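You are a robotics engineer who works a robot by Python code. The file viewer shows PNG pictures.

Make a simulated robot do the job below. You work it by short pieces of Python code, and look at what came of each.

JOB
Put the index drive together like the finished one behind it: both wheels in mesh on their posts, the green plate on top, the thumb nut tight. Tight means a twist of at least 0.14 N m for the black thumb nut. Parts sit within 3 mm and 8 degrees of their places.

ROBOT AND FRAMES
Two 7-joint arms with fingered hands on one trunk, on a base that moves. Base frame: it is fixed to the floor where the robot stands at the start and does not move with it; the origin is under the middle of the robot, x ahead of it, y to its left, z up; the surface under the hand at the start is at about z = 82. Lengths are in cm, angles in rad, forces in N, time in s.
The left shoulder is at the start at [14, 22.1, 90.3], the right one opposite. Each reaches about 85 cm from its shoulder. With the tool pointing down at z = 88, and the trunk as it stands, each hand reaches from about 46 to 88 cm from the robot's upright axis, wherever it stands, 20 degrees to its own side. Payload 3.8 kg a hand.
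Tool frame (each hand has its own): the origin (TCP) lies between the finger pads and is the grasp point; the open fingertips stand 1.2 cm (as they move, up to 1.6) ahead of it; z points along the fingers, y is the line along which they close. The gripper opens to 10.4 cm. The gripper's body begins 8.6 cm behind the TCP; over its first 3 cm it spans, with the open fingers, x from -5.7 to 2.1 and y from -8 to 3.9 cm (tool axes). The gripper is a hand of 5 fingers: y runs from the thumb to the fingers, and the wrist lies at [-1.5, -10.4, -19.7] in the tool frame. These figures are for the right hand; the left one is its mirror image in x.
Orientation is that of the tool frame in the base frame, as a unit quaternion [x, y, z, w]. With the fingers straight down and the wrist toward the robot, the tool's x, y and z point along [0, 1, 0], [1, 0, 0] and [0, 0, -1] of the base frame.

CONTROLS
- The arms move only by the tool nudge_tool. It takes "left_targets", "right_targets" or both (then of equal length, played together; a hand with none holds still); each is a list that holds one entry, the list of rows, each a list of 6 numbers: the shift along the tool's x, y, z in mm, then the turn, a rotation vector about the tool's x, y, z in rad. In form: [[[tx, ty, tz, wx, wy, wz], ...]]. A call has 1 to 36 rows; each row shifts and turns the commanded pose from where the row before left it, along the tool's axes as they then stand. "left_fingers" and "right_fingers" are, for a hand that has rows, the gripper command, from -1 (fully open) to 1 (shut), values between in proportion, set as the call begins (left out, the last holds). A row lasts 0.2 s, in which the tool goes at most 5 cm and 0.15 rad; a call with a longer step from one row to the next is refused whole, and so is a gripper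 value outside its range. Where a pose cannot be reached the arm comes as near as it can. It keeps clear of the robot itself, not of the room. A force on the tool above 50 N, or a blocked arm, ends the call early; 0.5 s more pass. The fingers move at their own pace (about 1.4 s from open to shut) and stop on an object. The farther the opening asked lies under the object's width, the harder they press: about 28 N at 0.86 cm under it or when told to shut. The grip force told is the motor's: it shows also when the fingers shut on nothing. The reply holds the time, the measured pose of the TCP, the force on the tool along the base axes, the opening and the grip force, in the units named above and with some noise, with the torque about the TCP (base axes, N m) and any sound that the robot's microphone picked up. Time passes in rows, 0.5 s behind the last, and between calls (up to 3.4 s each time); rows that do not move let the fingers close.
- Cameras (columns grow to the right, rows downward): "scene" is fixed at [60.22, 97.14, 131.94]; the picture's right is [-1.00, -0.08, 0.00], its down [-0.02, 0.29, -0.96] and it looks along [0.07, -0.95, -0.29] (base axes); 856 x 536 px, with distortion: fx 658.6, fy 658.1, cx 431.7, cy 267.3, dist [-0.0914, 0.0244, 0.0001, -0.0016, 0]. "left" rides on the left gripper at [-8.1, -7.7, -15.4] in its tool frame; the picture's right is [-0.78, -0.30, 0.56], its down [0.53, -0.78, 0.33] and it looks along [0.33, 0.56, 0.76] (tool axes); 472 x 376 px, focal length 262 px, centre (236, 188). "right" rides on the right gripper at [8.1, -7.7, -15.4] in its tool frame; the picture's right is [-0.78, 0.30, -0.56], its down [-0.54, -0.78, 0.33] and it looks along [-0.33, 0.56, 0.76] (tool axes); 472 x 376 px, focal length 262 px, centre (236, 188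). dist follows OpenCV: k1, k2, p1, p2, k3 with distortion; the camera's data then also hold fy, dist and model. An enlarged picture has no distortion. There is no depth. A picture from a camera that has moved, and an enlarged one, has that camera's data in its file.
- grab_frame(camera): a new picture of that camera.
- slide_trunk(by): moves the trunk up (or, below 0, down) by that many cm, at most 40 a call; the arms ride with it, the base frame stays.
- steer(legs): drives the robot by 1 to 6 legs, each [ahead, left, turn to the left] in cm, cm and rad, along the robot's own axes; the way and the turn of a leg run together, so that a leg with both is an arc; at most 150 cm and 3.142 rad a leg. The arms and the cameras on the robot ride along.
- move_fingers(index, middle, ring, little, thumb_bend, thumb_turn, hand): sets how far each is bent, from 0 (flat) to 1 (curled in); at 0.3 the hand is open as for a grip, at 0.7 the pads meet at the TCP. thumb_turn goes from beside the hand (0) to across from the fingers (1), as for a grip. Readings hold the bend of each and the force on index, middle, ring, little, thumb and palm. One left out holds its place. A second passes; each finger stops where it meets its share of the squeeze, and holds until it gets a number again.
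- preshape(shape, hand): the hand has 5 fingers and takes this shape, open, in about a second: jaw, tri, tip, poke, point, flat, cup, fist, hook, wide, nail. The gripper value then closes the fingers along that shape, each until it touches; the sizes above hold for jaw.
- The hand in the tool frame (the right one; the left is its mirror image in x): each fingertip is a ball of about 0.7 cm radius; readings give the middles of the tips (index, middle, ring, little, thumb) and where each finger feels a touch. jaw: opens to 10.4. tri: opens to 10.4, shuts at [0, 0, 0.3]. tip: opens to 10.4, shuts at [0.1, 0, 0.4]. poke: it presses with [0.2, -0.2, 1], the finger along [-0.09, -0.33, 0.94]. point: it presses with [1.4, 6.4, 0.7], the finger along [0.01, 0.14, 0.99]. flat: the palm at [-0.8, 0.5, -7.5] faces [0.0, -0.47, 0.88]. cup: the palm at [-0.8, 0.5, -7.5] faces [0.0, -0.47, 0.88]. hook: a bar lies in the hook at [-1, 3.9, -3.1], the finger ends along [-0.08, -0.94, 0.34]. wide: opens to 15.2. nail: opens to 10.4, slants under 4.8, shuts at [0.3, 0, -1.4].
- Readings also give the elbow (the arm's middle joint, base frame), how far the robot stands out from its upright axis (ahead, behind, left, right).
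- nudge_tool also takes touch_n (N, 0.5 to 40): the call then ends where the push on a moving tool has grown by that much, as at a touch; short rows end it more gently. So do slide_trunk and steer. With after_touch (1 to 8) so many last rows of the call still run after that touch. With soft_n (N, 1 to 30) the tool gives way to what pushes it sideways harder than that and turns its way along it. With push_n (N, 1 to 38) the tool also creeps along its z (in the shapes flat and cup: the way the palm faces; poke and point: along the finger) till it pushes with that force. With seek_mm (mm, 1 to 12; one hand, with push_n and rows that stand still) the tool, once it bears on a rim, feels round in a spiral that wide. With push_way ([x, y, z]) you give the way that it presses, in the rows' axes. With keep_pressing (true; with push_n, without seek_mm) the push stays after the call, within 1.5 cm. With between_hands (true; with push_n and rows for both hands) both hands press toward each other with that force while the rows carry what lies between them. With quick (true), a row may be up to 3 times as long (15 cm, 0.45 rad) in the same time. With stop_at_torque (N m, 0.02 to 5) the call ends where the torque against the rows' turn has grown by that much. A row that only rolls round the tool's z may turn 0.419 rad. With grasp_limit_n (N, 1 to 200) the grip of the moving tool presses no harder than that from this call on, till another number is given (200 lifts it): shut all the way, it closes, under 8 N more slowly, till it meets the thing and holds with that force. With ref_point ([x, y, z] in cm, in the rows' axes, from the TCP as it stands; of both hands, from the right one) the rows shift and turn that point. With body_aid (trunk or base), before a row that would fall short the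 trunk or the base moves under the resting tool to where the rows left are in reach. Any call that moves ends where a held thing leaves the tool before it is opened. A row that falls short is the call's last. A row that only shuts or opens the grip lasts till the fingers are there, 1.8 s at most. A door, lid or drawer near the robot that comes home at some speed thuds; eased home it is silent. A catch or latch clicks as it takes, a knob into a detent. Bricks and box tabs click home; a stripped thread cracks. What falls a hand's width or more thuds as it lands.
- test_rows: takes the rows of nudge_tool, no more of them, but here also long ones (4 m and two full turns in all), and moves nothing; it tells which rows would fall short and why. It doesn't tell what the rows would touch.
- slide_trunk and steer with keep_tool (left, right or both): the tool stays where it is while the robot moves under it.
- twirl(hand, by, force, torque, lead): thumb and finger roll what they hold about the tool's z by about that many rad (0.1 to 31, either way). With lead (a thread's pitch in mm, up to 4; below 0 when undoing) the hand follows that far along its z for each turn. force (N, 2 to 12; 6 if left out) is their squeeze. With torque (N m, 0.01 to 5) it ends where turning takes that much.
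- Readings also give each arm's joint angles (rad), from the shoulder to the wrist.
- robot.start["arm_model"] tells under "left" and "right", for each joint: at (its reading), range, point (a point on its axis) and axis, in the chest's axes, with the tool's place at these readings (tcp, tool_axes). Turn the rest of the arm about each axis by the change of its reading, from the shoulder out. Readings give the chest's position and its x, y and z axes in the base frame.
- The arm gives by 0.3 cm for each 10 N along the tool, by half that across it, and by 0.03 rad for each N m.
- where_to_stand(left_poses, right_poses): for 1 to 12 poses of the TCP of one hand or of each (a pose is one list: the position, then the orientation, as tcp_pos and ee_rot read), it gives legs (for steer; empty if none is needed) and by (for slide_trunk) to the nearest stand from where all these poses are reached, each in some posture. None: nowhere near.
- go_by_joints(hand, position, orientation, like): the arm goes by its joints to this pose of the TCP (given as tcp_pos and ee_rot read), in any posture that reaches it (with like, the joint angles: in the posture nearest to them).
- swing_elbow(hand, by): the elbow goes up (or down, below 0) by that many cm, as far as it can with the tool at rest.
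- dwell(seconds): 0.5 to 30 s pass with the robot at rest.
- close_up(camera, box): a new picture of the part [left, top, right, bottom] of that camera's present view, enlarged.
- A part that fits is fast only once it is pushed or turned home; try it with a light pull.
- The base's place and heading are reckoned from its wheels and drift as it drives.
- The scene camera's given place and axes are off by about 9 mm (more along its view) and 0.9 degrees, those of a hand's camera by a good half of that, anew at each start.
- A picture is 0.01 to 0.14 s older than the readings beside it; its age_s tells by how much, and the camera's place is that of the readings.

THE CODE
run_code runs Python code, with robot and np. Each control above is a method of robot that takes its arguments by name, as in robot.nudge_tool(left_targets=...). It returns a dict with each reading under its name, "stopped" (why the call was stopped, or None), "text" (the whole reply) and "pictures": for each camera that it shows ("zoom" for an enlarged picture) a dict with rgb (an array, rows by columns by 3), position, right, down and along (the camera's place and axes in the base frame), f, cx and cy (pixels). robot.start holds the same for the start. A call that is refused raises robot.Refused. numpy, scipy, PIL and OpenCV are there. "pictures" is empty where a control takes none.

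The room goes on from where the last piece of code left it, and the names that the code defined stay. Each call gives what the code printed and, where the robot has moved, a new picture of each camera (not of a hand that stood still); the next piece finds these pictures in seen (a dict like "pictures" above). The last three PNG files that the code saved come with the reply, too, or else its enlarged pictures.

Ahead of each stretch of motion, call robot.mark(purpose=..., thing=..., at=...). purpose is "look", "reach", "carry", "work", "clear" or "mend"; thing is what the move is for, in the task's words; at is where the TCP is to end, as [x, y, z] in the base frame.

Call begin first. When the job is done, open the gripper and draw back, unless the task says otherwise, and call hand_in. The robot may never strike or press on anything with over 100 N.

Request:
begin()

```text
The code runs in /workdir/runs/start0.
time: 0.0
left_tcp_pos: [51.69, 4.67, 106.4]
left_ee_rot: [0.708, 0.707, -0.001, 0.0]
left_contact_force: [0.3, 0.7, 0.5]
left_moment: [-0.01, 0.02, -0.02]
left_opening: 10.35
left_gripper_force: 0.1
left_shape: jaw
left_bend: [0.3, 0.3, 0.3, 0.3, 0.3, 0.97]
left_finger forces: [0.0, 0.0, 0.1, 0.0, 0.0, 0.0]
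left_fingertips: [[-0.56, 5.72, 0.32], [1.11, 5.98, 0.39], [2.86, 6.02, -0.03], [4.28, 5.7, -1.83], [-0.02, -5.83, 0.19]]
left_joint angles: [2.602, 0.426, -1.093, 1.588, 1.482, -2.011, 1.122]
left_elbow: [37.04, 31.5, 105.85]
right_tcp_pos: [45.36, -38.63, 110.77]
right_ee_rot: [0.707, 0.707, 0.001, -0.001]
right_contact_force: [-0.1, 0.6, 0.0]
right_moment: [0.0, 0.0, -0.01]
right_opening: 10.38
right_gripper_force: 0.1
right_shape: jaw
right_bend: [0.3, 0.3, 0.3, 0.3, 0.3, 0.97]
right_finger forces: [0.0, 0.0, 0.0, 0.0, 0.0, 0.1]
right_fingertips: [[0.62, 5.73, 0.33], [-1.12, 6.0, 0.36], [-2.8, 5.94, 0.06], [-4.29, 5.69, -1.92], [0.01, -5.98, 0.25]]
right_joint angles: [0.668, 2.087, 0.668, 1.534, 2.03, -1.723, 0.279]
right_elbow: [13.28, -46.61, 106.71]
trunk travel left (down, up): [-2.5, 43.1]
robot x, y, heading: [0.38, -0.19, 0.001]
stands out: [59.2, 38.6, 39.4, 53.8]
chest position: [10.42, -0.04, 92.17]
chest axes: [[0.8861, 0.0, -0.4635], [0.0, 1.0, 0.0001], [0.4635, -0.0001, 0.8861]]
at 0 s; pictures: scene, right, left
```

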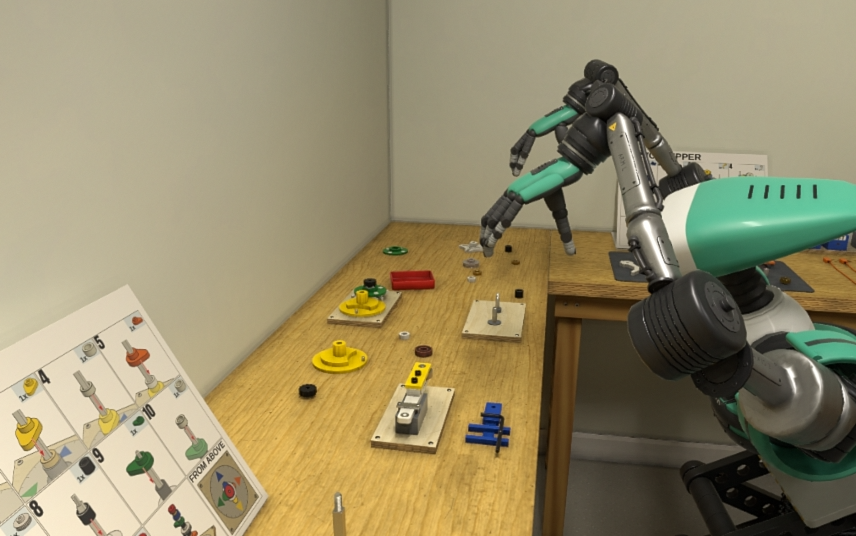

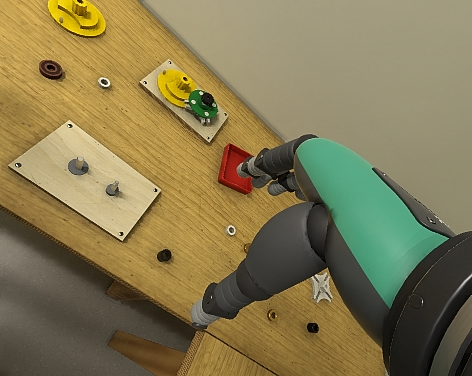

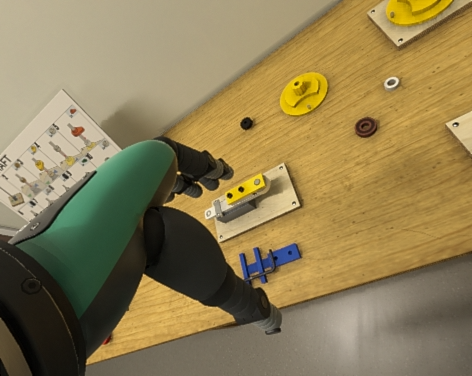

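```python
print(robot.start.keys())
for k,v in robot.start['pictures'].items():
    print(k, {a:(b if a!='rgb' else b.shape) for a,b in v.items()})
print(robot.start['arm_model'])
r=robot.close_up(camera='scene', box=[310,230,550,380])
print(r.keys()); print({a:(b if a!='rgb' else b.shape) for a,b in r['pictures']['zoom'].items()})
r=robot.close_up(camera='scene', box=[320,262,420,332])
r=robot.close_up(camera='scene', box=[440,230,540,300])
```

```text
dict_keys(['stopped', 'text', 'time', 'left_tcp_pos', 'left_ee_rot', 'left_contact_force', 'left_moment', 'left_opening', 'left_gripper_force', 'left_shape', 'left_bend', 'left_finger forces', 'left_fingertips', 'left_joint angles', 'left_elbow', 'right_tcp_pos', 'right_ee_rot', 'right_contact_force', 'right_moment', 'right_opening', 'right_gripper_force', 'right_shape', 'right_bend', 'right_finger forces', 'right_fingertips', 'right_joint angles', 'right_elbow', 'trunk travel left (down, up)', 'robot x, y, heading', 'stands out', 'chest position', 'chest axes', 'pictures', 'arm_model'])
scene {'position': array([ 60.22,  97.14, 131.94]), 'right': array([-0.997, -0.077,  0.   ]), 'down': array([-0.0225,  0.292 , -0.9562]), 'along': array([ 0.0736, -0.9533, -0.2928]), 'f': 658.6, 'cx': 431.7, 'cy': 267.3, 'fy': 658.1, 'dist': array([-0.0914,  0.0244,  0.0001, -0.0016,  0.    ]), 'model': 'radial', 'age_s': 0.108, 'rgb': (536, 856, 3)}
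right {'position': array([ 37.77, -30.8 , 126.14]), 'right': array([ 0.2957, -0.777 ,  0.5557]), 'down': array([-0.7764, -0.5344, -0.3341]), 'along': array([ 0.5566, -0.3326, -0.7613]), 'f': 262.3, 'cx': 236.0, 'cy': 188.0, 'age_s': 0.052, 'rgb': (376, 472, 3)}
left {'position': array([ 43.87,  -3.35, 121.99]), 'right': array([-0.2957, -0.7756, -0.5577]), 'down': array([-0.7769,  0.5349, -0.3322]), 'along': array([ 0.5561,  0.335 , -0.7606]), 'f': 262.3, 'cx': 236.0, 'cy': 188.0, 'age_s': 0.043, 'rgb': (376, 472, 3)}
{'left': {'at': [2.60141, 0.42569, -1.09223, 1.5879, 1.48213, -2.0101, 1.12172], 'range': [[-1.15192, 2.96706], [-0.40143, 2.56563], [-2.56563, 2.56563], [0.03491, 2.51327], [-2.86234, 2.86234], [-2.00713, 2.00713], [-3.00197, 3.00197]], 'point': [[3.96, 15.21, 0.01], [3.96, 22.12, 0.01], [8.06, 25.73, 6.86], [17.01, 31.78, 24.46], [16.13, 24.41, 32.44], [11.34, 6.22, 44.43], [16.31, 6.23, 42.07]], 'axis': [[0.0, -1.0, 0.0001], [-0.8578, 0.0001, 0.5139], [-0.4681, -0.4129, -0.7813], [0.8592, -0.4195, -0.293], [0.2148, 0.8153, -0.5377], [-0.3865, -0.4346, -0.8135], [-0.9031, -0.0005, 0.4294]], 'slides': [False, False, False, False, False, False, False], 'tcp': [29.73, 4.73, 31.78], 'tool_axes': [[-0.0007, 1.0, -0.0002], [0.8864, 0.0007, 0.4629], [0.4629, 0.0001, -0.8864]]}, 'right': {'at': [0.66776, 2.08706, 0.66794, 1.5338, 2.02895, -1.72194, 0.27978], 'range': [[-1.15192, 2.96706], [-0.40143, 2.56563], [-2.56563, 2.56563], [0.03491, 2.51327], [-2.86234, 2.86234], [-2.00713, 2.00713], [-3.00197, 3.00197]], 'point': [[3.96, -15.2, 0.01], [3.96, -22.1, 0.01], [1.28, -29.72, 3.41], [-4.14, -46.59, 14.02], [-2.23, -46.33, 24.75], [3.82, -40.23, 45.34], [8.79, -40.23, 42.98]], 'axis': [[0.0, -1.0, 0.0001], [-0.785, 0.0, -0.6195], [-0.3058, -0.8697, 0.3875], [-0.9092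, 0.3876, 0.1523], [0.2711, 0.2733, 0.9229], [0.1187, -0.961, 0.2497], [0.9035, 0.0002, -0.4287]], 'slides': [False, False, False, False, False, False, False], 'tcp': [22.22, -38.73, 32.7], 'tool_axes': [[-0.0003, 1.0, -0.0002], [0.8861, 0.0004, 0.4635], [0.4635, -0.0001, -0.8861]]}}
dict_keys(['stopped', 'text', '3.55 times; it has an f, cx and cy of its own', 'pictures'])
{'position': array([ 60.22,  97.14, 131.94]), 'right': array([-0.997, -0.077,  0.   ]), 'down': array([-0.0225,  0.292 , -0.9562]), 'along': array([ 0.0736, -0.9533, -0.2928]), 'f': 2335.7, 'cx': 433.5, 'cy': 133.3, 'age_s': 0.108, 'rgb': (537, 856, 3)}
at 0 s; pictures: 002_zoom.png, 003_zoom.png, 004_zoom.png
```

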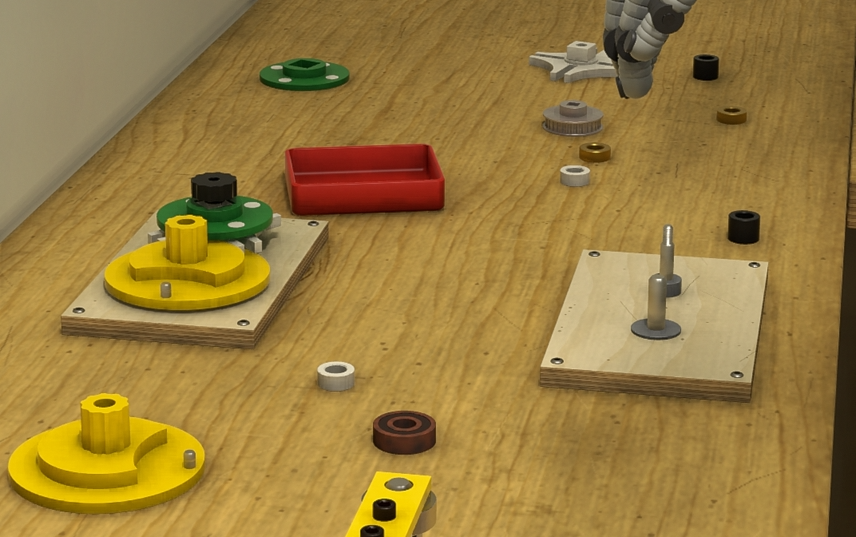

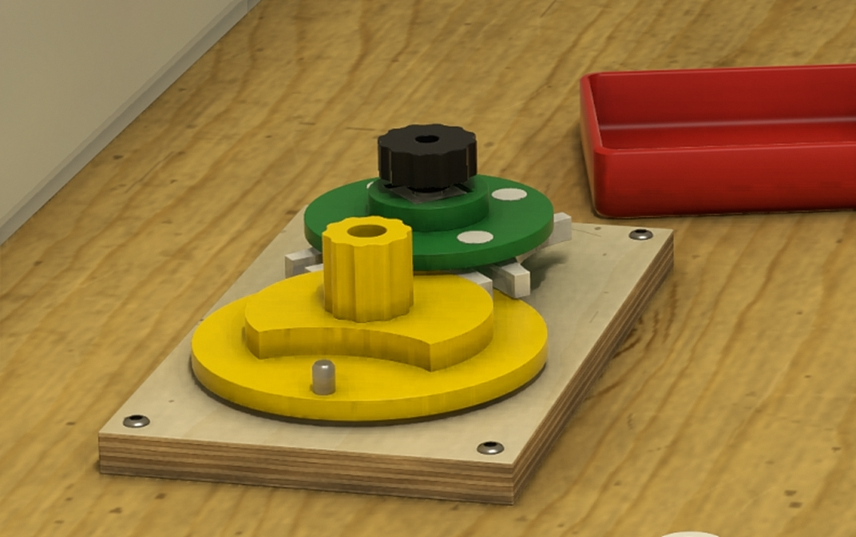

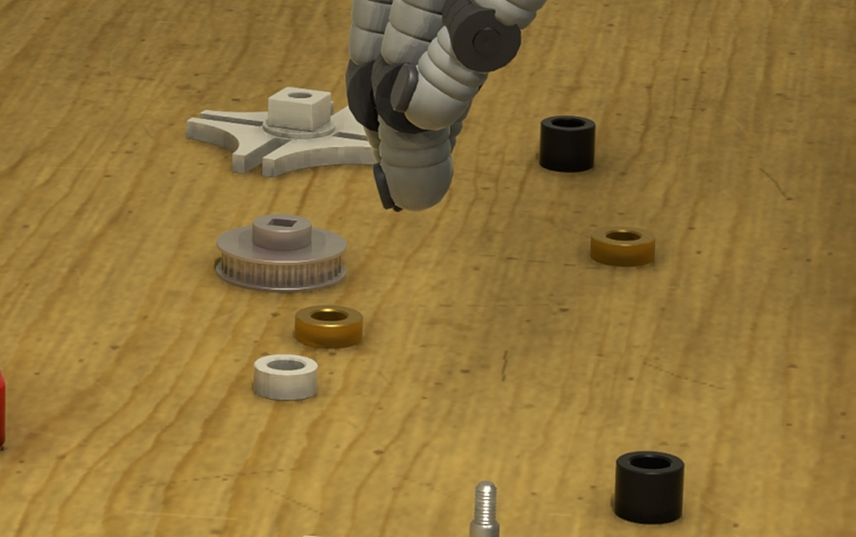

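```python
Z={}
def cu(cam,box,name=None):
    r=robot.close_up(camera=cam, box=box)
    p=r['pictures']['zoom']
    if name: Z[name]=p
    return p
cu('scene',[285,325,385,405],'s_yel')
cu('scene',[450,280,540,350],'s_base')
cu('scene',[370,232,430,272],'s_green')
```

```text
at 0 s; pictures: 005_zoom.png, 006_zoom.png, 007_zoom.png
```

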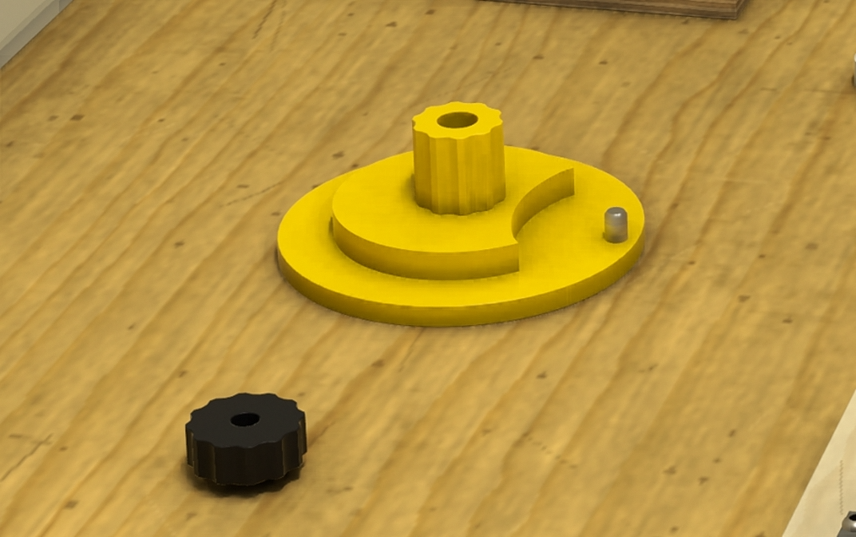

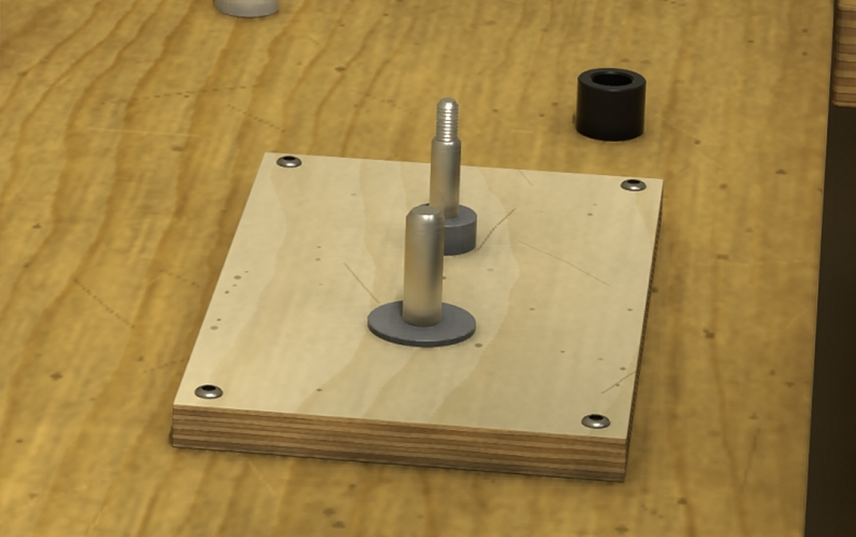

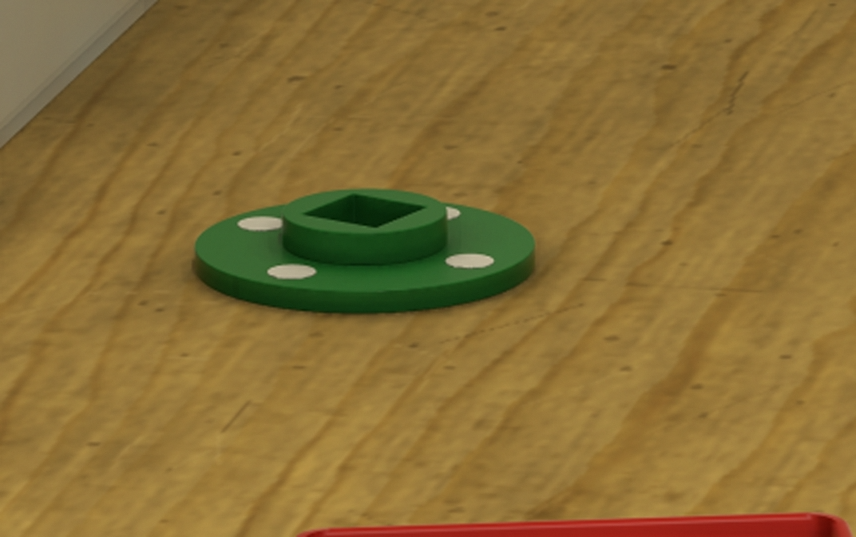

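```python
cu('right',[135,50,235,150],'r_model')
cu('right',[0,110,170,250],'r_base')
cu('right',[260,255,360,345],'r_star')
```

```text
at 0 s; pictures: 008_zoom.png, 009_zoom.png, 010_zoom.png
```

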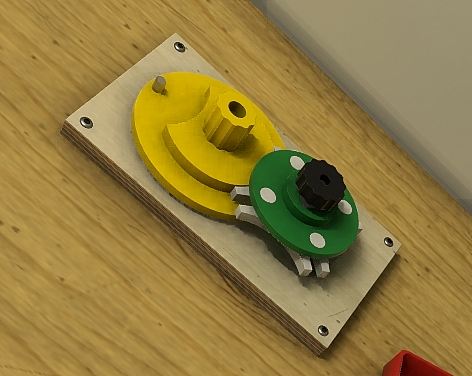

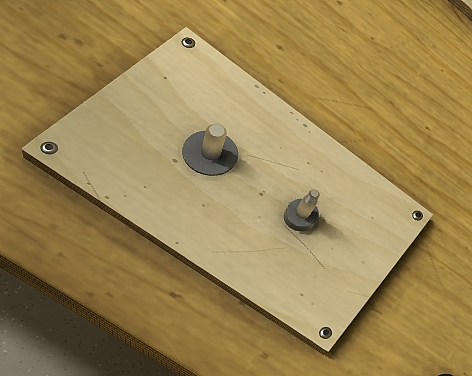

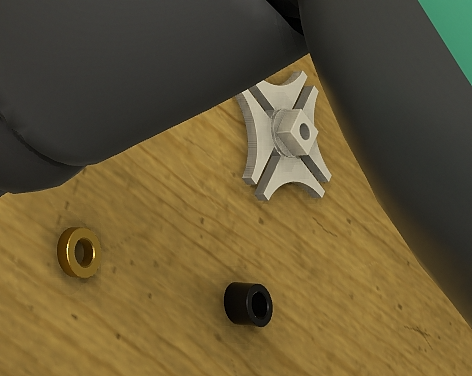

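```python
cu('left',[225,55,345,145],'l_yel')
cu('left',[340,0,472,160],'l_model')
cu('right',[20,0,130,100],'r_yel')
```

```text
at 0 s; pictures: 011_zoom.png, 012_zoom.png, 013_zoom.png
```

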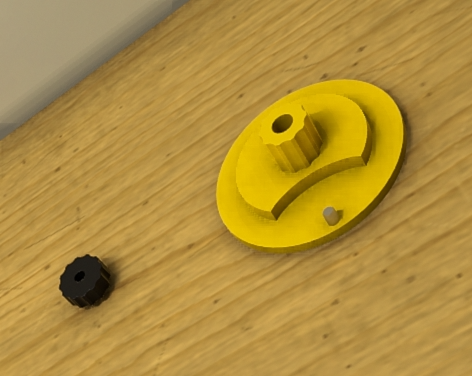

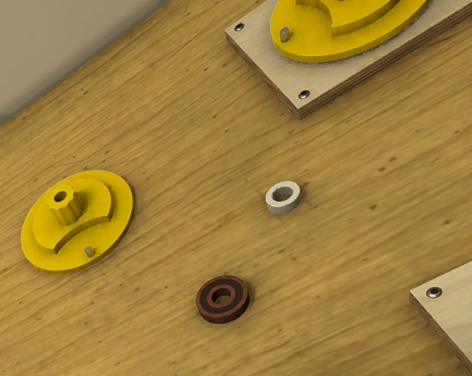

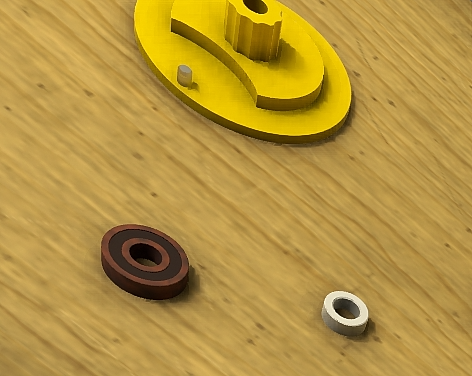

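```python
import cv2
from scipy.spatial.transform import Rotation as R
from scipy.optimize import least_squares
from PIL import Image, ImageDraw
np.set_printoptions(precision=3,suppress=True,linewidth=150)
def ray(p,u,v):
    x=(u-p['cx'])/p['f']; y=(v-p['cy'])/p.get('fy',p['f'])
    if 'dist' in p:
        K=np.array([[p['f'],0,p['cx']],[0,p['fy'],p['cy']],[0,0,1]])
        x,y=cv2.undistortPoints(np.array([[[u,v]]],float),K,np.array(p['dist']))[0,0]
    d=np.array(p['along'])+x*np.array(p['right'])+y*np.array(p['down'])
    return np.array(p['position'],float), d/np.linalg.norm(d)
def onz(p,u,v,z):
    o,d=ray(p,u,v); return o+d*(z-o[2])/d[2]
def proj(p,X):
    X=np.atleast_2d(X)-np.array(p['position'])
    z=X@p['along']; x=X@p['right']/z; y=X@p['down']/z
    if 'dist' in p:
        k1,k2,p1,p2,k3=p['dist']; r2=x*x+y*y; g=1+k1*r2+k2*r2*r2
        x,y=x*g+2*p1*x*y+p2*(r2+2*x*x), y*g+p1*(r2+2*y*y)+2*p2*x*y
    return np.stack([p['cx']+p['f']*x,p['cy']+p.get('fy',p['f'])*y],-1).squeeze()
def tri(*obs):
    A=np.zeros((3,3));b=np.zeros(3);rs=[]
    for p,u,v in obs:
        o,d=ray(p,u,v);M=np.eye(3)-np.outer(d,d);A+=M;b+=M@o;rs.append((o,M))
    X=np.linalg.solve(A,b)
    return X,[round(float(np.linalg.norm(M@(X-o))),2) for o,M in rs]
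sb,rb=Z['s_base'],Z['r_base']
for n,a,b in [('scr++',(209,390),(188,42)),('scr-+',(595,420),(48,147)),('scr+-',(289,160),(417,215)),('scr--',(633,184),(325,332)),('p1',(425,210),(216,130)),('p2',(448,101),(314,194)),('p1b',(422,321),(210,153))]:
    print(n,tri((sb,*a),(rb,*b)))
print('yel top',tri((Z['s_yel'],457,120),(Z['l_yel'],283,123),(Z['r_yel'],254,4)))
print('yel pin',tri((Z['s_yel'],616,212),(Z['l_yel'],329,212),(Z['r_yel'],184,70)))
print('nut',tri((Z['s_yel'],245,419),(Z['l_yel'],79,276)))
print('star',onz(Z['r_star'],305,131,84))
print('green',onz(Z['s_green'],365,210,83))
```

```text
scr++ (array([ 61.747, -18.977,  83.299]), [0.9, 0.9])
scr-+ (array([ 52.231, -17.957,  83.409]), [0.84, 0.84])
scr+- (array([ 59.871, -35.469,  83.406]), [1.0, 1.0])
scr-- (array([ 50.383, -34.37 ,  83.57 ]), [0.9, 0.9])
p1 (array([ 56.388, -23.789,  86.49 ]), [0.9, 0.9])
p2 (array([ 55.697, -29.71 ,  87.368]), [0.92, 0.92])
p1b (array([ 56.356, -23.799,  83.453]), [0.91, 0.91])
yel top (array([83.446, -6.222, 85.182]), [1.22, 0.6, 0.63])
yel pin (array([79.162, -5.702, 82.981]), [1.24, 0.63, 0.62])
nut (array([86.21 ,  6.356, 83.228]), [0.81, 0.81])
star [ 60.063 -79.386  84.   ]
green [ 84.178 -80.234  83.   ]
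at 0 s; pictures: none, as the robot has not moved
```

```python
for k,p in Z.items(): print(k,p['position'],p['along'],p['f'],p['cx'],p['cy'],p['rgb'].shape)
for i in range(3):
    r=robot.grab_frame(camera='right'); print(r.keys()); p=r['pictures']['right']; print(p['position'],p['along'],p['right'])
print(r['text'])
S0=robot.start['pictures']['scene']
for uv in [(548,300),(533,530),(550,291),(640,296),(551,231),(390,221),(215,385),(850,305)]:
    print(uv,onz(S0,*uv,82))
cu('right',[170,270,250,345],'r_thumb')
cu('right',[225,135,310,205],'r_fing')
cu('scene',[470,140,590,265],'s_fing')
```

```text
s_yel [ 60.22  97.14 131.94] [ 0.074 -0.953 -0.293] 4358.8 1071.3 -382.7 (537, 856, 3)
s_base [ 60.22  97.14 131.94] [ 0.074 -0.953 -0.293] 5021.3 -57.0 -97.2 (537, 856, 3)
s_green [ 60.22  97.14 131.94] [ 0.074 -0.953 -0.293] 8838.0 853.4 473.8 (537, 856, 3)
r_model [ 37.77 -30.8  126.14] [ 0.557 -0.333 -0.761] 986.4 427.8 518.9 (376, 472, 3)
r_base [ 37.77 -30.8  126.14] [ 0.557 -0.333 -0.761] 704.5 633.8 209.5 (376, 472, 3)
r_star [ 37.77 -30.8  126.14] [ 0.557 -0.333 -0.761] 1096.0 -73.2 -279.9 (376, 472, 3)
l_yel [ 43.87  -3.35 121.99] [ 0.556  0.335 -0.761] 1031.8 43.3 534.1 (376, 472, 3)
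l_model [ 43.87  -3.35 121.99] [ 0.556  0.335 -0.761] 616.5 -82.6 441.8 (376, 472, 3)
r_yel [ 37.77 -30.8  126.14] [ 0.557 -0.333 -0.761] 986.4 841.4 706.9 (376, 472, 3)
dict_keys(['stopped', 'text', 'taken', 'pictures'])
[ 37.77 -30.8  126.14] [ 0.557 -0.333 -0.761] [ 0.296 -0.777  0.556]
dict_keys(['stopped', 'text', 'taken', 'pictures'])
[ 37.77 -30.8  126.14] [ 0.557 -0.333 -0.761] [ 0.296 -0.777  0.556]
dict_keys(['stopped', 'text', 'taken', 'pictures'])
[ 37.77 -30.8  126.14] [ 0.557 -0.333 -0.761] [ 0.296 -0.777  0.556]
taken
(548, 300) [ 44.926 -42.551  82.   ]
(533, 530) [53.487 35.042 82.   ]
(550, 291) [ 43.896 -48.799  82.   ]
(640, 296) [ 23.515 -46.758  82.   ]
(551, 231) [  38.043 -107.634   82.   ]
(390, 221) [  90.858 -117.468   82.   ]
(215, 385) [103.231   3.341  82.   ]
(850, 305) [-23.534 -43.795  82.   ]
at 0 s; pictures: 017_zoom.png, 018_zoom.png, 019_zoom.png
```

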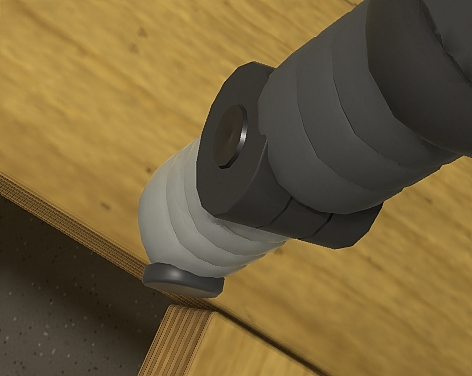

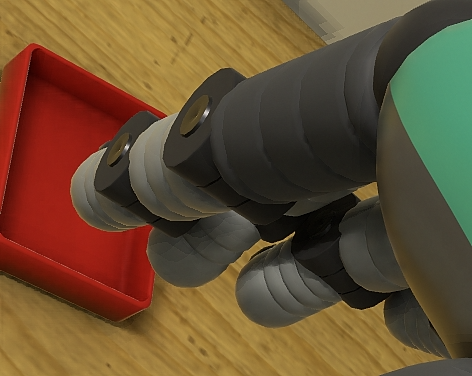

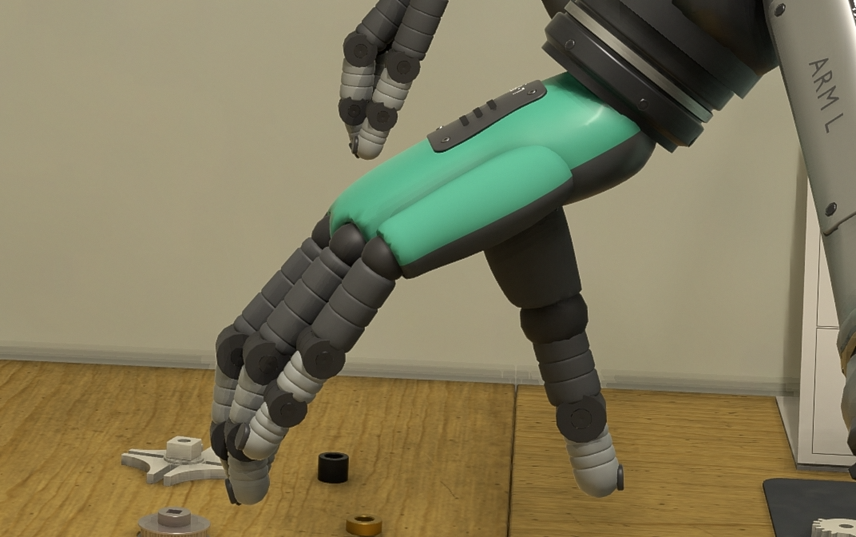

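```python
cu('scene',[320,262,420,332],'s_model')
cu('scene',[440,230,540,300],'s_star')
cu('scene',[380,320,450,365],'s_rings')
```

```text
at 0 s; pictures: 020_zoom.png, 021_zoom.png, 022_zoom.png
```

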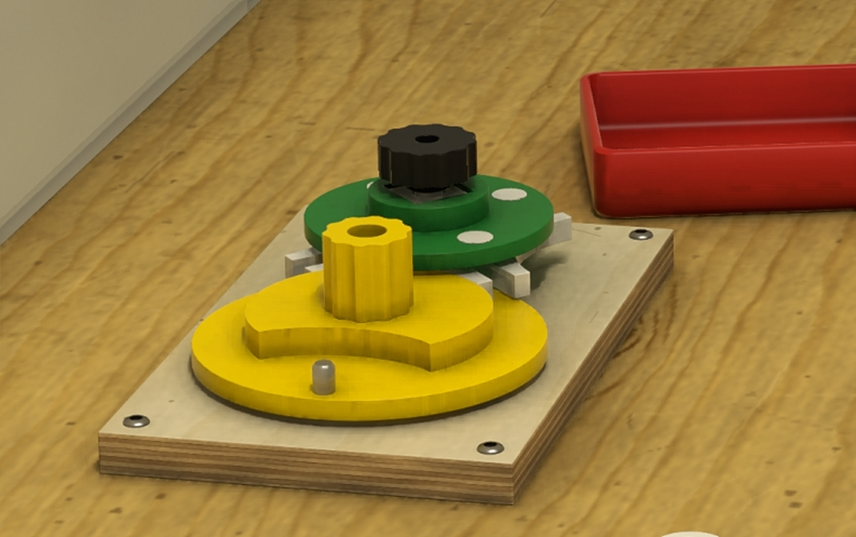

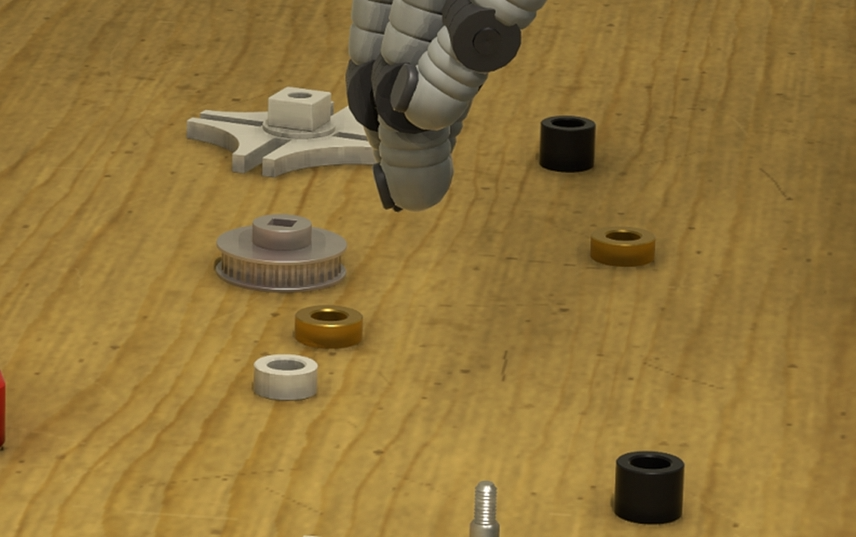

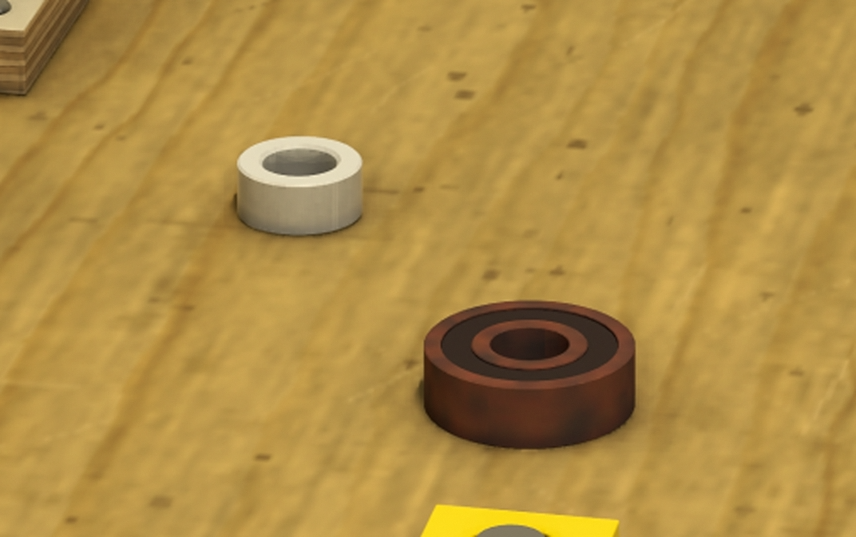

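```python
cu('scene',[470,140,590,265],'s_fing')
cu('left',[230,275,310,345],'l_thumb')
cu('left',[165,135,250,205],'l_fing')
```

```text
at 0 s; pictures: 023_zoom.png, 024_zoom.png, 025_zoom.png
```

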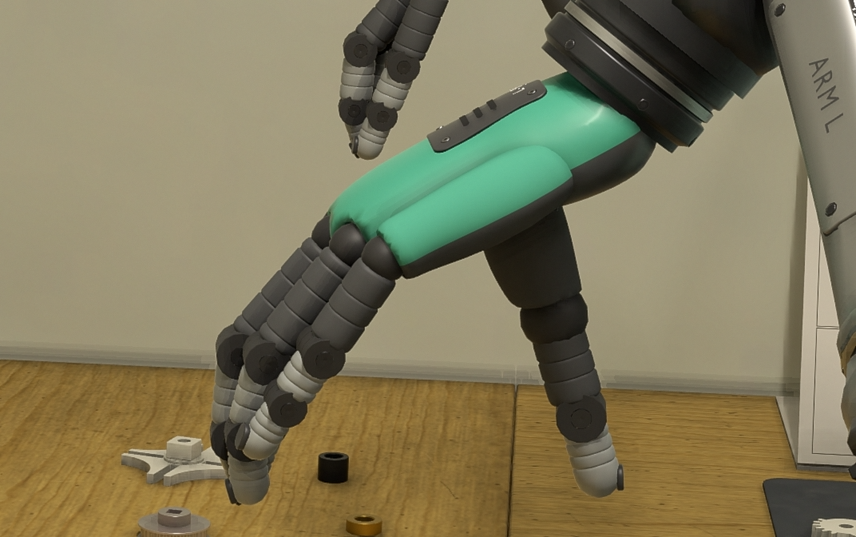

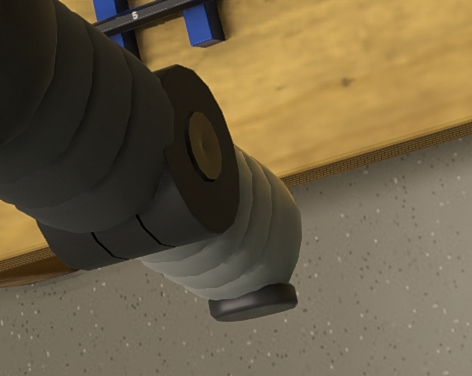

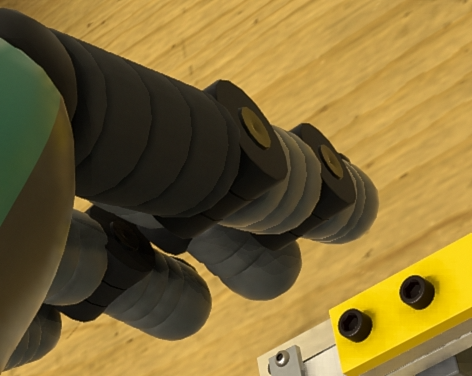

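```python
cu('scene',[365,355,515,460],'s_fix')
cu('left',[200,155,320,290],'l_fix')
cu('right',[150,205,270,295],'r_rings')
Z['r_thumb']=robot.close_up(camera='right',box=[170,270,250,345])['pictures']['zoom'] if False else None
```

```text
at 0 s; pictures: 026_zoom.png, 027_zoom.png, 028_zoom.png
```

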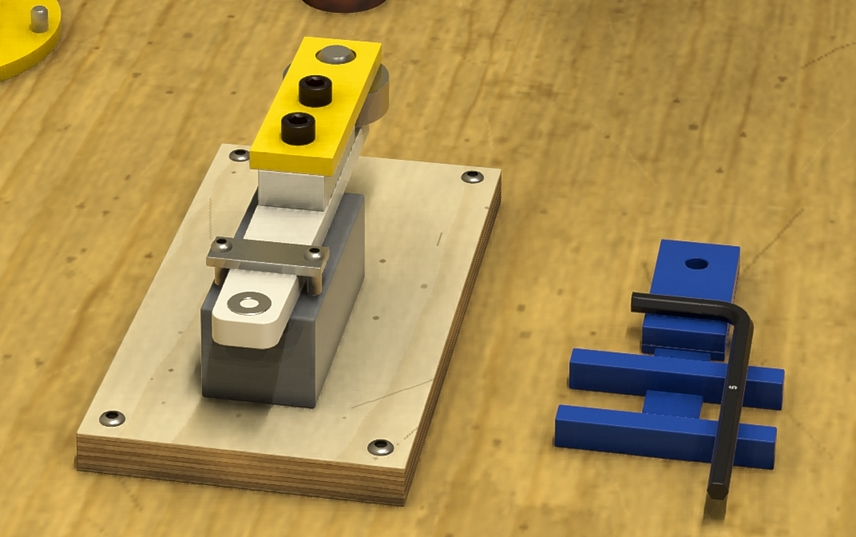

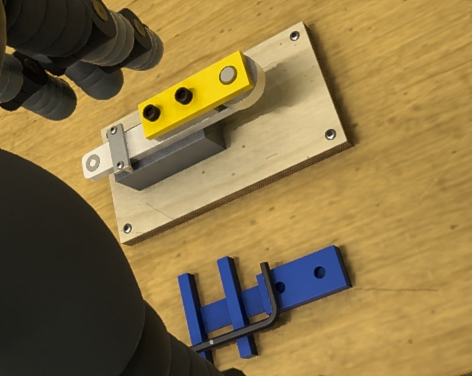

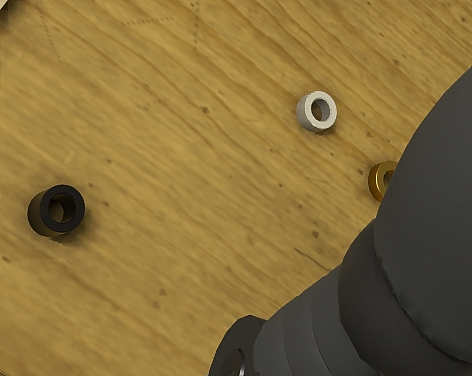

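```python
cu('right',[170,270,250,345],'r_thumb'); cu('right',[225,135,310,205],'r_fing')
CAM={}
for k in Z: CAM[k]={'s':'scene','r':'right','l':'left'}[k[0]]
OBS=[]  # name, pic key, u, v, sigma
def ob(n,*l,s=1.5):
    for k,u,v in l: OBS.append((n,k,u,v,s))
ob('b++',('s_base',209,389),('r_base',188,42),('l_model',434,292))
ob('b-+',('s_base',595,419),('r_base',48,147))
ob('b+-',('s_base',289,159),('r_base',417,215))
ob('b--',('s_base',633,183),('r_base',325,332))
ob('p1',('s_base',425,210),('r_base',216,130))
ob('p2',('s_base',448,101),('r_base',314,194))
ob('yel',('s_yel',457,120),('l_yel',283,123),('r_yel',254,4),('l_model',61,196))
ob('ypin',('s_yel',616,211),('l_yel',329,212),('r_yel',184,70))
ob('nut',('s_yel',245,419),('l_yel',79,276))
ob('m++',('s_model',136,419),('r_model',179,46),('l_model',239,27))
ob('m-+',('s_model',490,446),('r_model',86,122),('l_model',304,94))
ob('m--',('s_model',641,233),('r_model',323,330))
ob('myel',('s_model',366,231),('r_model',237,109))
ob('mnut',('s_model',427,139),('r_model',325,180))
ob('mpin',('s_model',323,364),('r_model',160,80),('l_model',284,32))
ob('wring',('s_rings',299,162),('r_yel',346,308),('l_model',283,194))
ob('bear',('s_rings',529,344),('r_yel',146,255),('l_model',221,296))
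ob('star',('s_star',300,95),('r_star',305,131))
ob('blk2',('s_star',568,122),('r_star',259,304))
ob('brass2',('s_star',623,236),('r_star',85,252))
ob('blk1',('s_star',650,462),('r_rings',62,208))
ob('wr2',('s_star',286,365),('r_rings',320,109))
ob('f--',('s_fix',472,175),('l_fix',330,134))
ob('f-+',('s_fix',380,445),('l_fix',127,228))
ob('f+-',('s_fix',240,154),('l_fix',294,36))
ob('fdome',('s_fix',336,53),('l_fix',227,74))
ob('fring',('s_fix',249,303),('l_fix',92,162))
ob('fblue',('s_fix',696,264),('l_fix',320,272))
st=robot.start
def T_of(r,h): return np.array(r[h+'_tcp_pos']),R.from_quat(r[h+'_ee_rot'])
FIX={}
for h in ('left','right'):
    p,q=T_of(st,h)
    for i,n in enumerate(['ind','mid','ring','lit','th']): FIX[h[0]+'_'+n]=p+q.apply(st[h+'_fingertips'][i])
ob('r_th',('r_thumb',192,222),s=10);ob('r_ind',('r_fing',108,195),s=10);ob('r_mid',('r_fing',188,248),s=10);ob('r_ring',('r_fing',275,288),s=10)
ob('l_th',('l_thumb',247,240),s=10);ob('l_ind',('l_fing',343,207),s=10);ob('l_mid',('l_fing',262,262),s=10);ob('l_ring',('l_fing',172,302),s=10)
ob('l_th',('s_fing',598,474),s=5);ob('l_lit',('s_fing',263,441),s=5);ob('r_ring',('s_fing',369,145),s=5)
for n,k,u,v,s in OBS:
    if n in FIX: print(n,k,(u,v),proj(Z[k],FIX[n]))
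COR={c:np.zeros(6) for c in ('scene','left','right')}
def corr(p,cam,c=None):
    c=COR[cam] if c is None else c
    M=np.stack([p['right'],p['down'],p['along']],1)
    U,_,Vt=np.linalg.svd(M); M=U@Vt
    M2=M@R.from_rotvec(c[3:]).as_matrix()
    q=dict(p); q['position']=np.array(p['position'])+M@c[:3]; q['right'],q['down'],q['along']=M2.T
    return q
def BA(extra=None,verbose=True):
    names=sorted({o[0] for o in OBS if o[0] not in FIX})
    names=[n for n in names if sum(o[0]==n for o in OBS)>1]
    X0=np.array([tri(*[(corr(Z[k],CAM[k]),u,v) for m,k,u,v,s in OBS if m==n])[0] for n in names])
    cams=['scene','left','right']
    def res(x):
        C={c:x[6*i:6*i+6] for i,c in enumerate(cams)}
        P=dict(zip(names,x[18:].reshape(-1,3))); P.update(FIX)
        pc={k:corr(Z[k],CAM[k],C[CAM[k]]) for k in {o[1] for o in OBS}}
        r=[(proj(pc[k],P[n])-[u,v])/s for n,k,u,v,s in OBS if n in P]
        r=list(np.concatenate(r))
        for c in cams:
            g=1 if c=='scene' else .55
            r+=list(C[c][:3]/(.55*g))+list(C[c][3:]/(.009*g))
        if extra: r+=list(extra(P))
        return np.array(r)
    s=least_squares(res,np.concatenate([COR[c] for c in cams]+[X0.ravel()]),loss='soft_l1',x_scale='jac')
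    for i,c in enumerate(cams): COR[c]=s.x[6*i:6*i+6]
    P=dict(zip(names,s.x[18:].reshape(-1,3)))
    sd=np.sqrt(np.diag(np.linalg.inv(s.jac.T@s.jac)))
    if verbose:
        for i,c in enumerate(cams): print(c,COR[c][:3],COR[c][3:]*57.3,'sd',sd[6*i:6*i+3],sd[6*i+3:6*i+6]*57.3)
        for i,n in enumerate(names): print(n,P[n],sd[18+3*i:21+3*i])
        oo=[o for o in OBS if o[0] in P or o[0] in FIX]
        for j,o in enumerate(oo):
            e=s.fun[2*j:2*j+2]
            if np.abs(e).max()>1.5: print('res',o,e*o[4])
    return P
lev=lambda P:[(P[a][2]-P['b++'][2])/.02 for a in ('b-+','b+-','b--','m++','m-+','m--','f--','f-+','f+-')]
P=BA(lev)
```

```text
r_th r_thumb (192, 222) [184.395 285.226]
r_ind r_fing (108, 195) [119.677 204.131]
r_mid r_fing (188, 248) [206.281 252.63 ]
r_ring r_fing (275, 288) [294.125 305.306]
l_th l_thumb (247, 240) [231.627 244.79 ]
l_ind l_fing (343, 207) [331.436 205.449]
l_mid l_fing (262, 262) [251.37  251.997]
l_ring l_fing (172, 302) [155.669 298.856]
l_th s_fing (598, 474) [640.52  484.522]
l_lit s_fing (263, 441) [302.643 453.645]
r_ring s_fing (369, 145) [404.356 140.701]
scene [ 0.175 -0.163 -0.061] [-0.367  0.689 -0.075] sd [0.286 0.184 0.451] [0.08  0.147 0.096]
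left [-0.271 -0.037 -0.403] [ 0.132  0.237 -0.262] sd [0.122 0.119 0.152] [0.193 0.224 0.144]
right [-0.005  0.186 -0.826] [0.001 0.429 0.239] sd [0.117 0.121 0.168] [0.183 0.216 0.122]
b++ [ 60.837 -18.817  83.192] [0.117 0.129 0.152]
b+- [ 58.842 -35.476  83.194] [0.137 0.156 0.153]
b-+ [ 51.33  -17.68   83.191] [0.099 0.132 0.152]
b-- [ 49.334 -34.331  83.193] [0.121 0.146 0.153]
bear [ 68.412 -10.737  82.871] [0.13  0.133 0.155]
blk1 [ 49.475 -42.211  83.483] [0.133 0.157 0.17 ]
blk2 [ 50.212 -78.789  83.618] [0.213 0.503 0.247]
brass2 [ 48.829 -67.732  82.698] [0.187 0.358 0.221]
f+- [70.513  4.107 83.192] [0.139 0.139 0.152]
f-+ [65.022 20.211 83.192] [0.131 0.169 0.152]
f-- [63.195  4.945 83.193] [0.117 0.131 0.152]
fblue [56.358  9.158 82.756] [0.104 0.137 0.161]
fdome [67.223  7.601 88.5  ] [0.127 0.139 0.143]
fring [68.615 19.22  86.739] [0.138 0.181 0.152]
m++ [ 87.868 -23.995  83.193] [0.213 0.167 0.153]
m-+ [ 78.366 -22.892  83.189] [0.175 0.15  0.153]
m-- [ 76.36 -39.53  83.19] [0.19  0.18  0.153]
mnut [ 81.78  -34.825  87.48 ] [0.198 0.167 0.153]
mpin [ 82.977 -24.574  84.65 ] [0.193 0.159 0.159]
myel [ 82.507 -28.831  86.862] [0.193 0.158 0.152]
nut [85.32   6.278 83.316] [0.189 0.168 0.161]
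p1 [ 55.448 -23.618  86.293] [0.11  0.129 0.147]
p2 [ 54.712 -29.602  87.14 ] [0.117 0.133 0.148]
star [ 59.892 -80.55   83.935] [0.234 0.503 0.236]
wr2 [ 60.145 -52.538  82.776] [0.172 0.225 0.184]
wring [ 72.629 -17.648  82.754] [0.149 0.138 0.157]
yel [82.735 -6.314 85.488] [0.179 0.143 0.154]
ypin [78.506 -5.779 83.266] [0.165 0.142 0.16 ]
res ('r_ring', 's_fing', 369, 145, 5) [ -1.768 -17.832]
at 0 s; pictures: 029_zoom.png, 030_zoom.png
```

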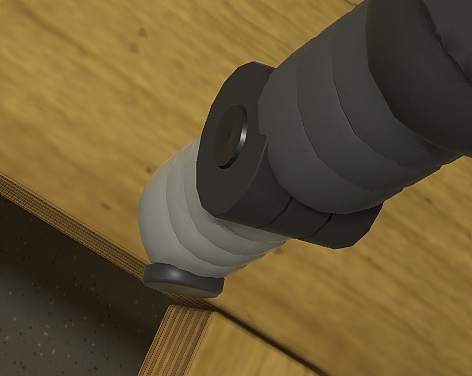

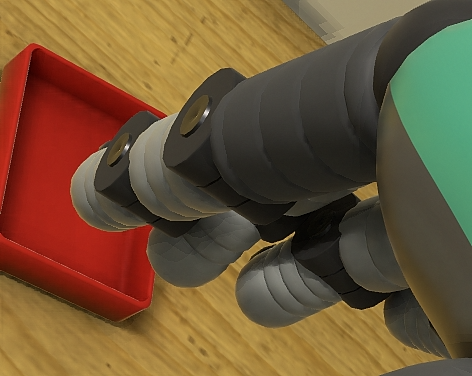

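```python
OBS=[o for o in OBS if not(o[0]=='r_ring' and o[1]=='s_fing')]
P=BA(lev,verbose=False); print(COR)
def C(k): return corr(Z[k],CAM[k])
def hz(p,xy,u,v):
    # height on the vertical through xy for pixel
    o,d=ray(p,u,v); t=((np.array(xy[:2])-o[:2])@d[:2])/(d[:2]@d[:2]); return o+t*d
def width(p,X,du): return du*((X-p['position'])@p['along'])/p['f']
sy=C('s_yel'); Y=P['yel']; print('Y',Y)
print('knob d',width(sy,Y,504-412),'hole',width(sy,Y,477-437),'disc',width(sy,Y,646-277),'lock r',width(sy,Y,460-332))
for n,uv in [('knob base',(459,198)),('disc top',(461,228)),]: print(n,hz(sy,Y,*uv))
for n,uv,r_ in [('knob base front',(459,214),1.15),('lock top front',(460,252),3.2),('lock bot front',(460,279),3.2),('disc top front',(461,306),4.8),('disc bot front',(461,326),4.8)]:
    dd=(sy['position']-Y)[:2]; dd/=np.linalg.norm(dd); print(n,hz(sy,Y[:2]+r_*dd,*uv))
N=P['nut']; print('N',N,'d',width(sy,N,307-185),'hole',width(sy,N,260-231))
dd=(sy['position']-N)[:2]; dd/=np.linalg.norm(dd)
print(hz(sy,N[:2]+1.4*dd,245,446),hz(sy,N[:2]+1.4*dd,245,486))
sb=C('s_base')
print('p1',P['p1'],'d',width(sb,P['p1'],443-405),'washer',width(sb,P['p1'],476-367),hz(sb,P['p1'],422,321),hz(sb,P['p1'],425,206))
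print('p2',P['p2'],'d',width(sb,P['p2'],460-431),'thr',width(sb,P['p2'],458-437),'coll',width(sb,P['p2'],2*(477-445)),hz(sb,P['p2'],445,215),hz(sb,P['p2'],446,141),hz(sb,P['p2'],448,98))
print('post dist',np.linalg.norm((P['p1']-P['p2'])[:2]),np.degrees(np.arctan2(*(P['p1']-P['p2'])[1::-1])),'board dir',np.degrees(np.arctan2(*(P['b++']-P['b+-'])[1::-1])))
print('model',np.linalg.norm((P['myel']-P['mnut'])[:2]),np.degrees(np.arctan2(*(P['myel']-P['mnut'])[1::-1])),'pin dir',np.degrees(np.arctan2(*(P['mpin']-P['myel'])[1::-1])),np.linalg.norm((P['mpin']-P['myel'])[:2]))
print('yel pin dir',np.degrees(np.arctan2(*(P['ypin']-P['yel'])[1::-1])))
ss=C('s_star'); print(P['star'],[onz(ss,*uv,P['star'][2]) for uv in [(269,95),(311,103),(331,93),(289,87)]])
sg=C('s_green')
print([onz(sg,*uv,82.5) for uv in [(261,223),(291,271),(469,261)]], onz(sg,365,246,82.5), width(sg,onz(sg,365,246,82.5),535-195),width(sg,onz(sg,365,246,82.5),447-283))
G=onz(sg,365,246,82.5); print(hz(sg,G,365,210))
cu('scene',[452,234,490,258],'s_star2');CAM['s_star2']='scene'
cu('scene',[348,272,394,302],'s_model2');CAM['s_model2']='scene'
cu('right',[175,78,230,132],'r_model2');CAM['r_model2']='right'
```

```text
{'scene': array([ 0.16 , -0.141, -0.01 , -0.006,  0.012, -0.001]), 'left': array([-0.275, -0.03 , -0.377,  0.002,  0.005, -0.004]), 'right': array([ 0.   ,  0.18 , -0.817, -0.001,  0.007,  0.004])}
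Y [82.717 -6.317 85.466]
knob d 2.4019783433239854 hole 1.0443384101408633 disc 9.634021833549465 lock r 3.3418829124507625
knob base [82.747 -6.31  83.228]
disc top [82.728 -6.314 82.363]
knob base front [82.517 -5.183 83.305]
lock top front [82.091 -3.178 83.197]
lock bot front [82.119 -3.172 82.439]
disc top front [81.777 -1.608 82.462]
disc bot front [81.798 -1.604 81.905]
N [85.305  6.269 83.295] d 2.8723762492434473 hole 0.6827779608857375
[84.962  7.627 83.323] [85.013  7.641 82.29 ]
p1 [ 55.436 -23.609  86.265] d 0.9714000207575363 washer 2.7863842700676695 [ 55.412 -23.608  83.213] [ 55.44  -23.609  86.374]
p2 [ 54.699 -29.595  87.11 ] d 0.7725362280566873 thr 0.5594227858341528 coll 1.7049075377802754 [ 54.668 -29.594  83.866] [ 54.714 -29.596  85.976] [ 54.703 -29.596  87.195]
post dist 6.031549278624031 82.97729669598166 board dir 83.15293461656948
model 6.036568399716058 83.0642704076882 pin dir 83.69781892437248 4.283446727898806
yel pin dir 172.74766228925168
[ 59.86  -80.543  83.898] [array([ 60.988, -80.445,  83.898]), array([ 59.455, -79.464,  83.898]), array([ 58.729, -80.912,  83.898]), array([ 60.268, -81.627,  83.898])]
[array([ 83.517, -77.086,  82.5  ]), array([ 82.452, -73.592,  82.5  ]), array([ 78.944, -74.615,  82.5  ])] [ 81.179 -75.545  82.5  ] 6.944661188087944 3.3497777495483025
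[ 81.17  -75.546  83.263]
at 0 s; pictures: 031_zoom.png, 032_zoom.png, 033_zoom.png
```

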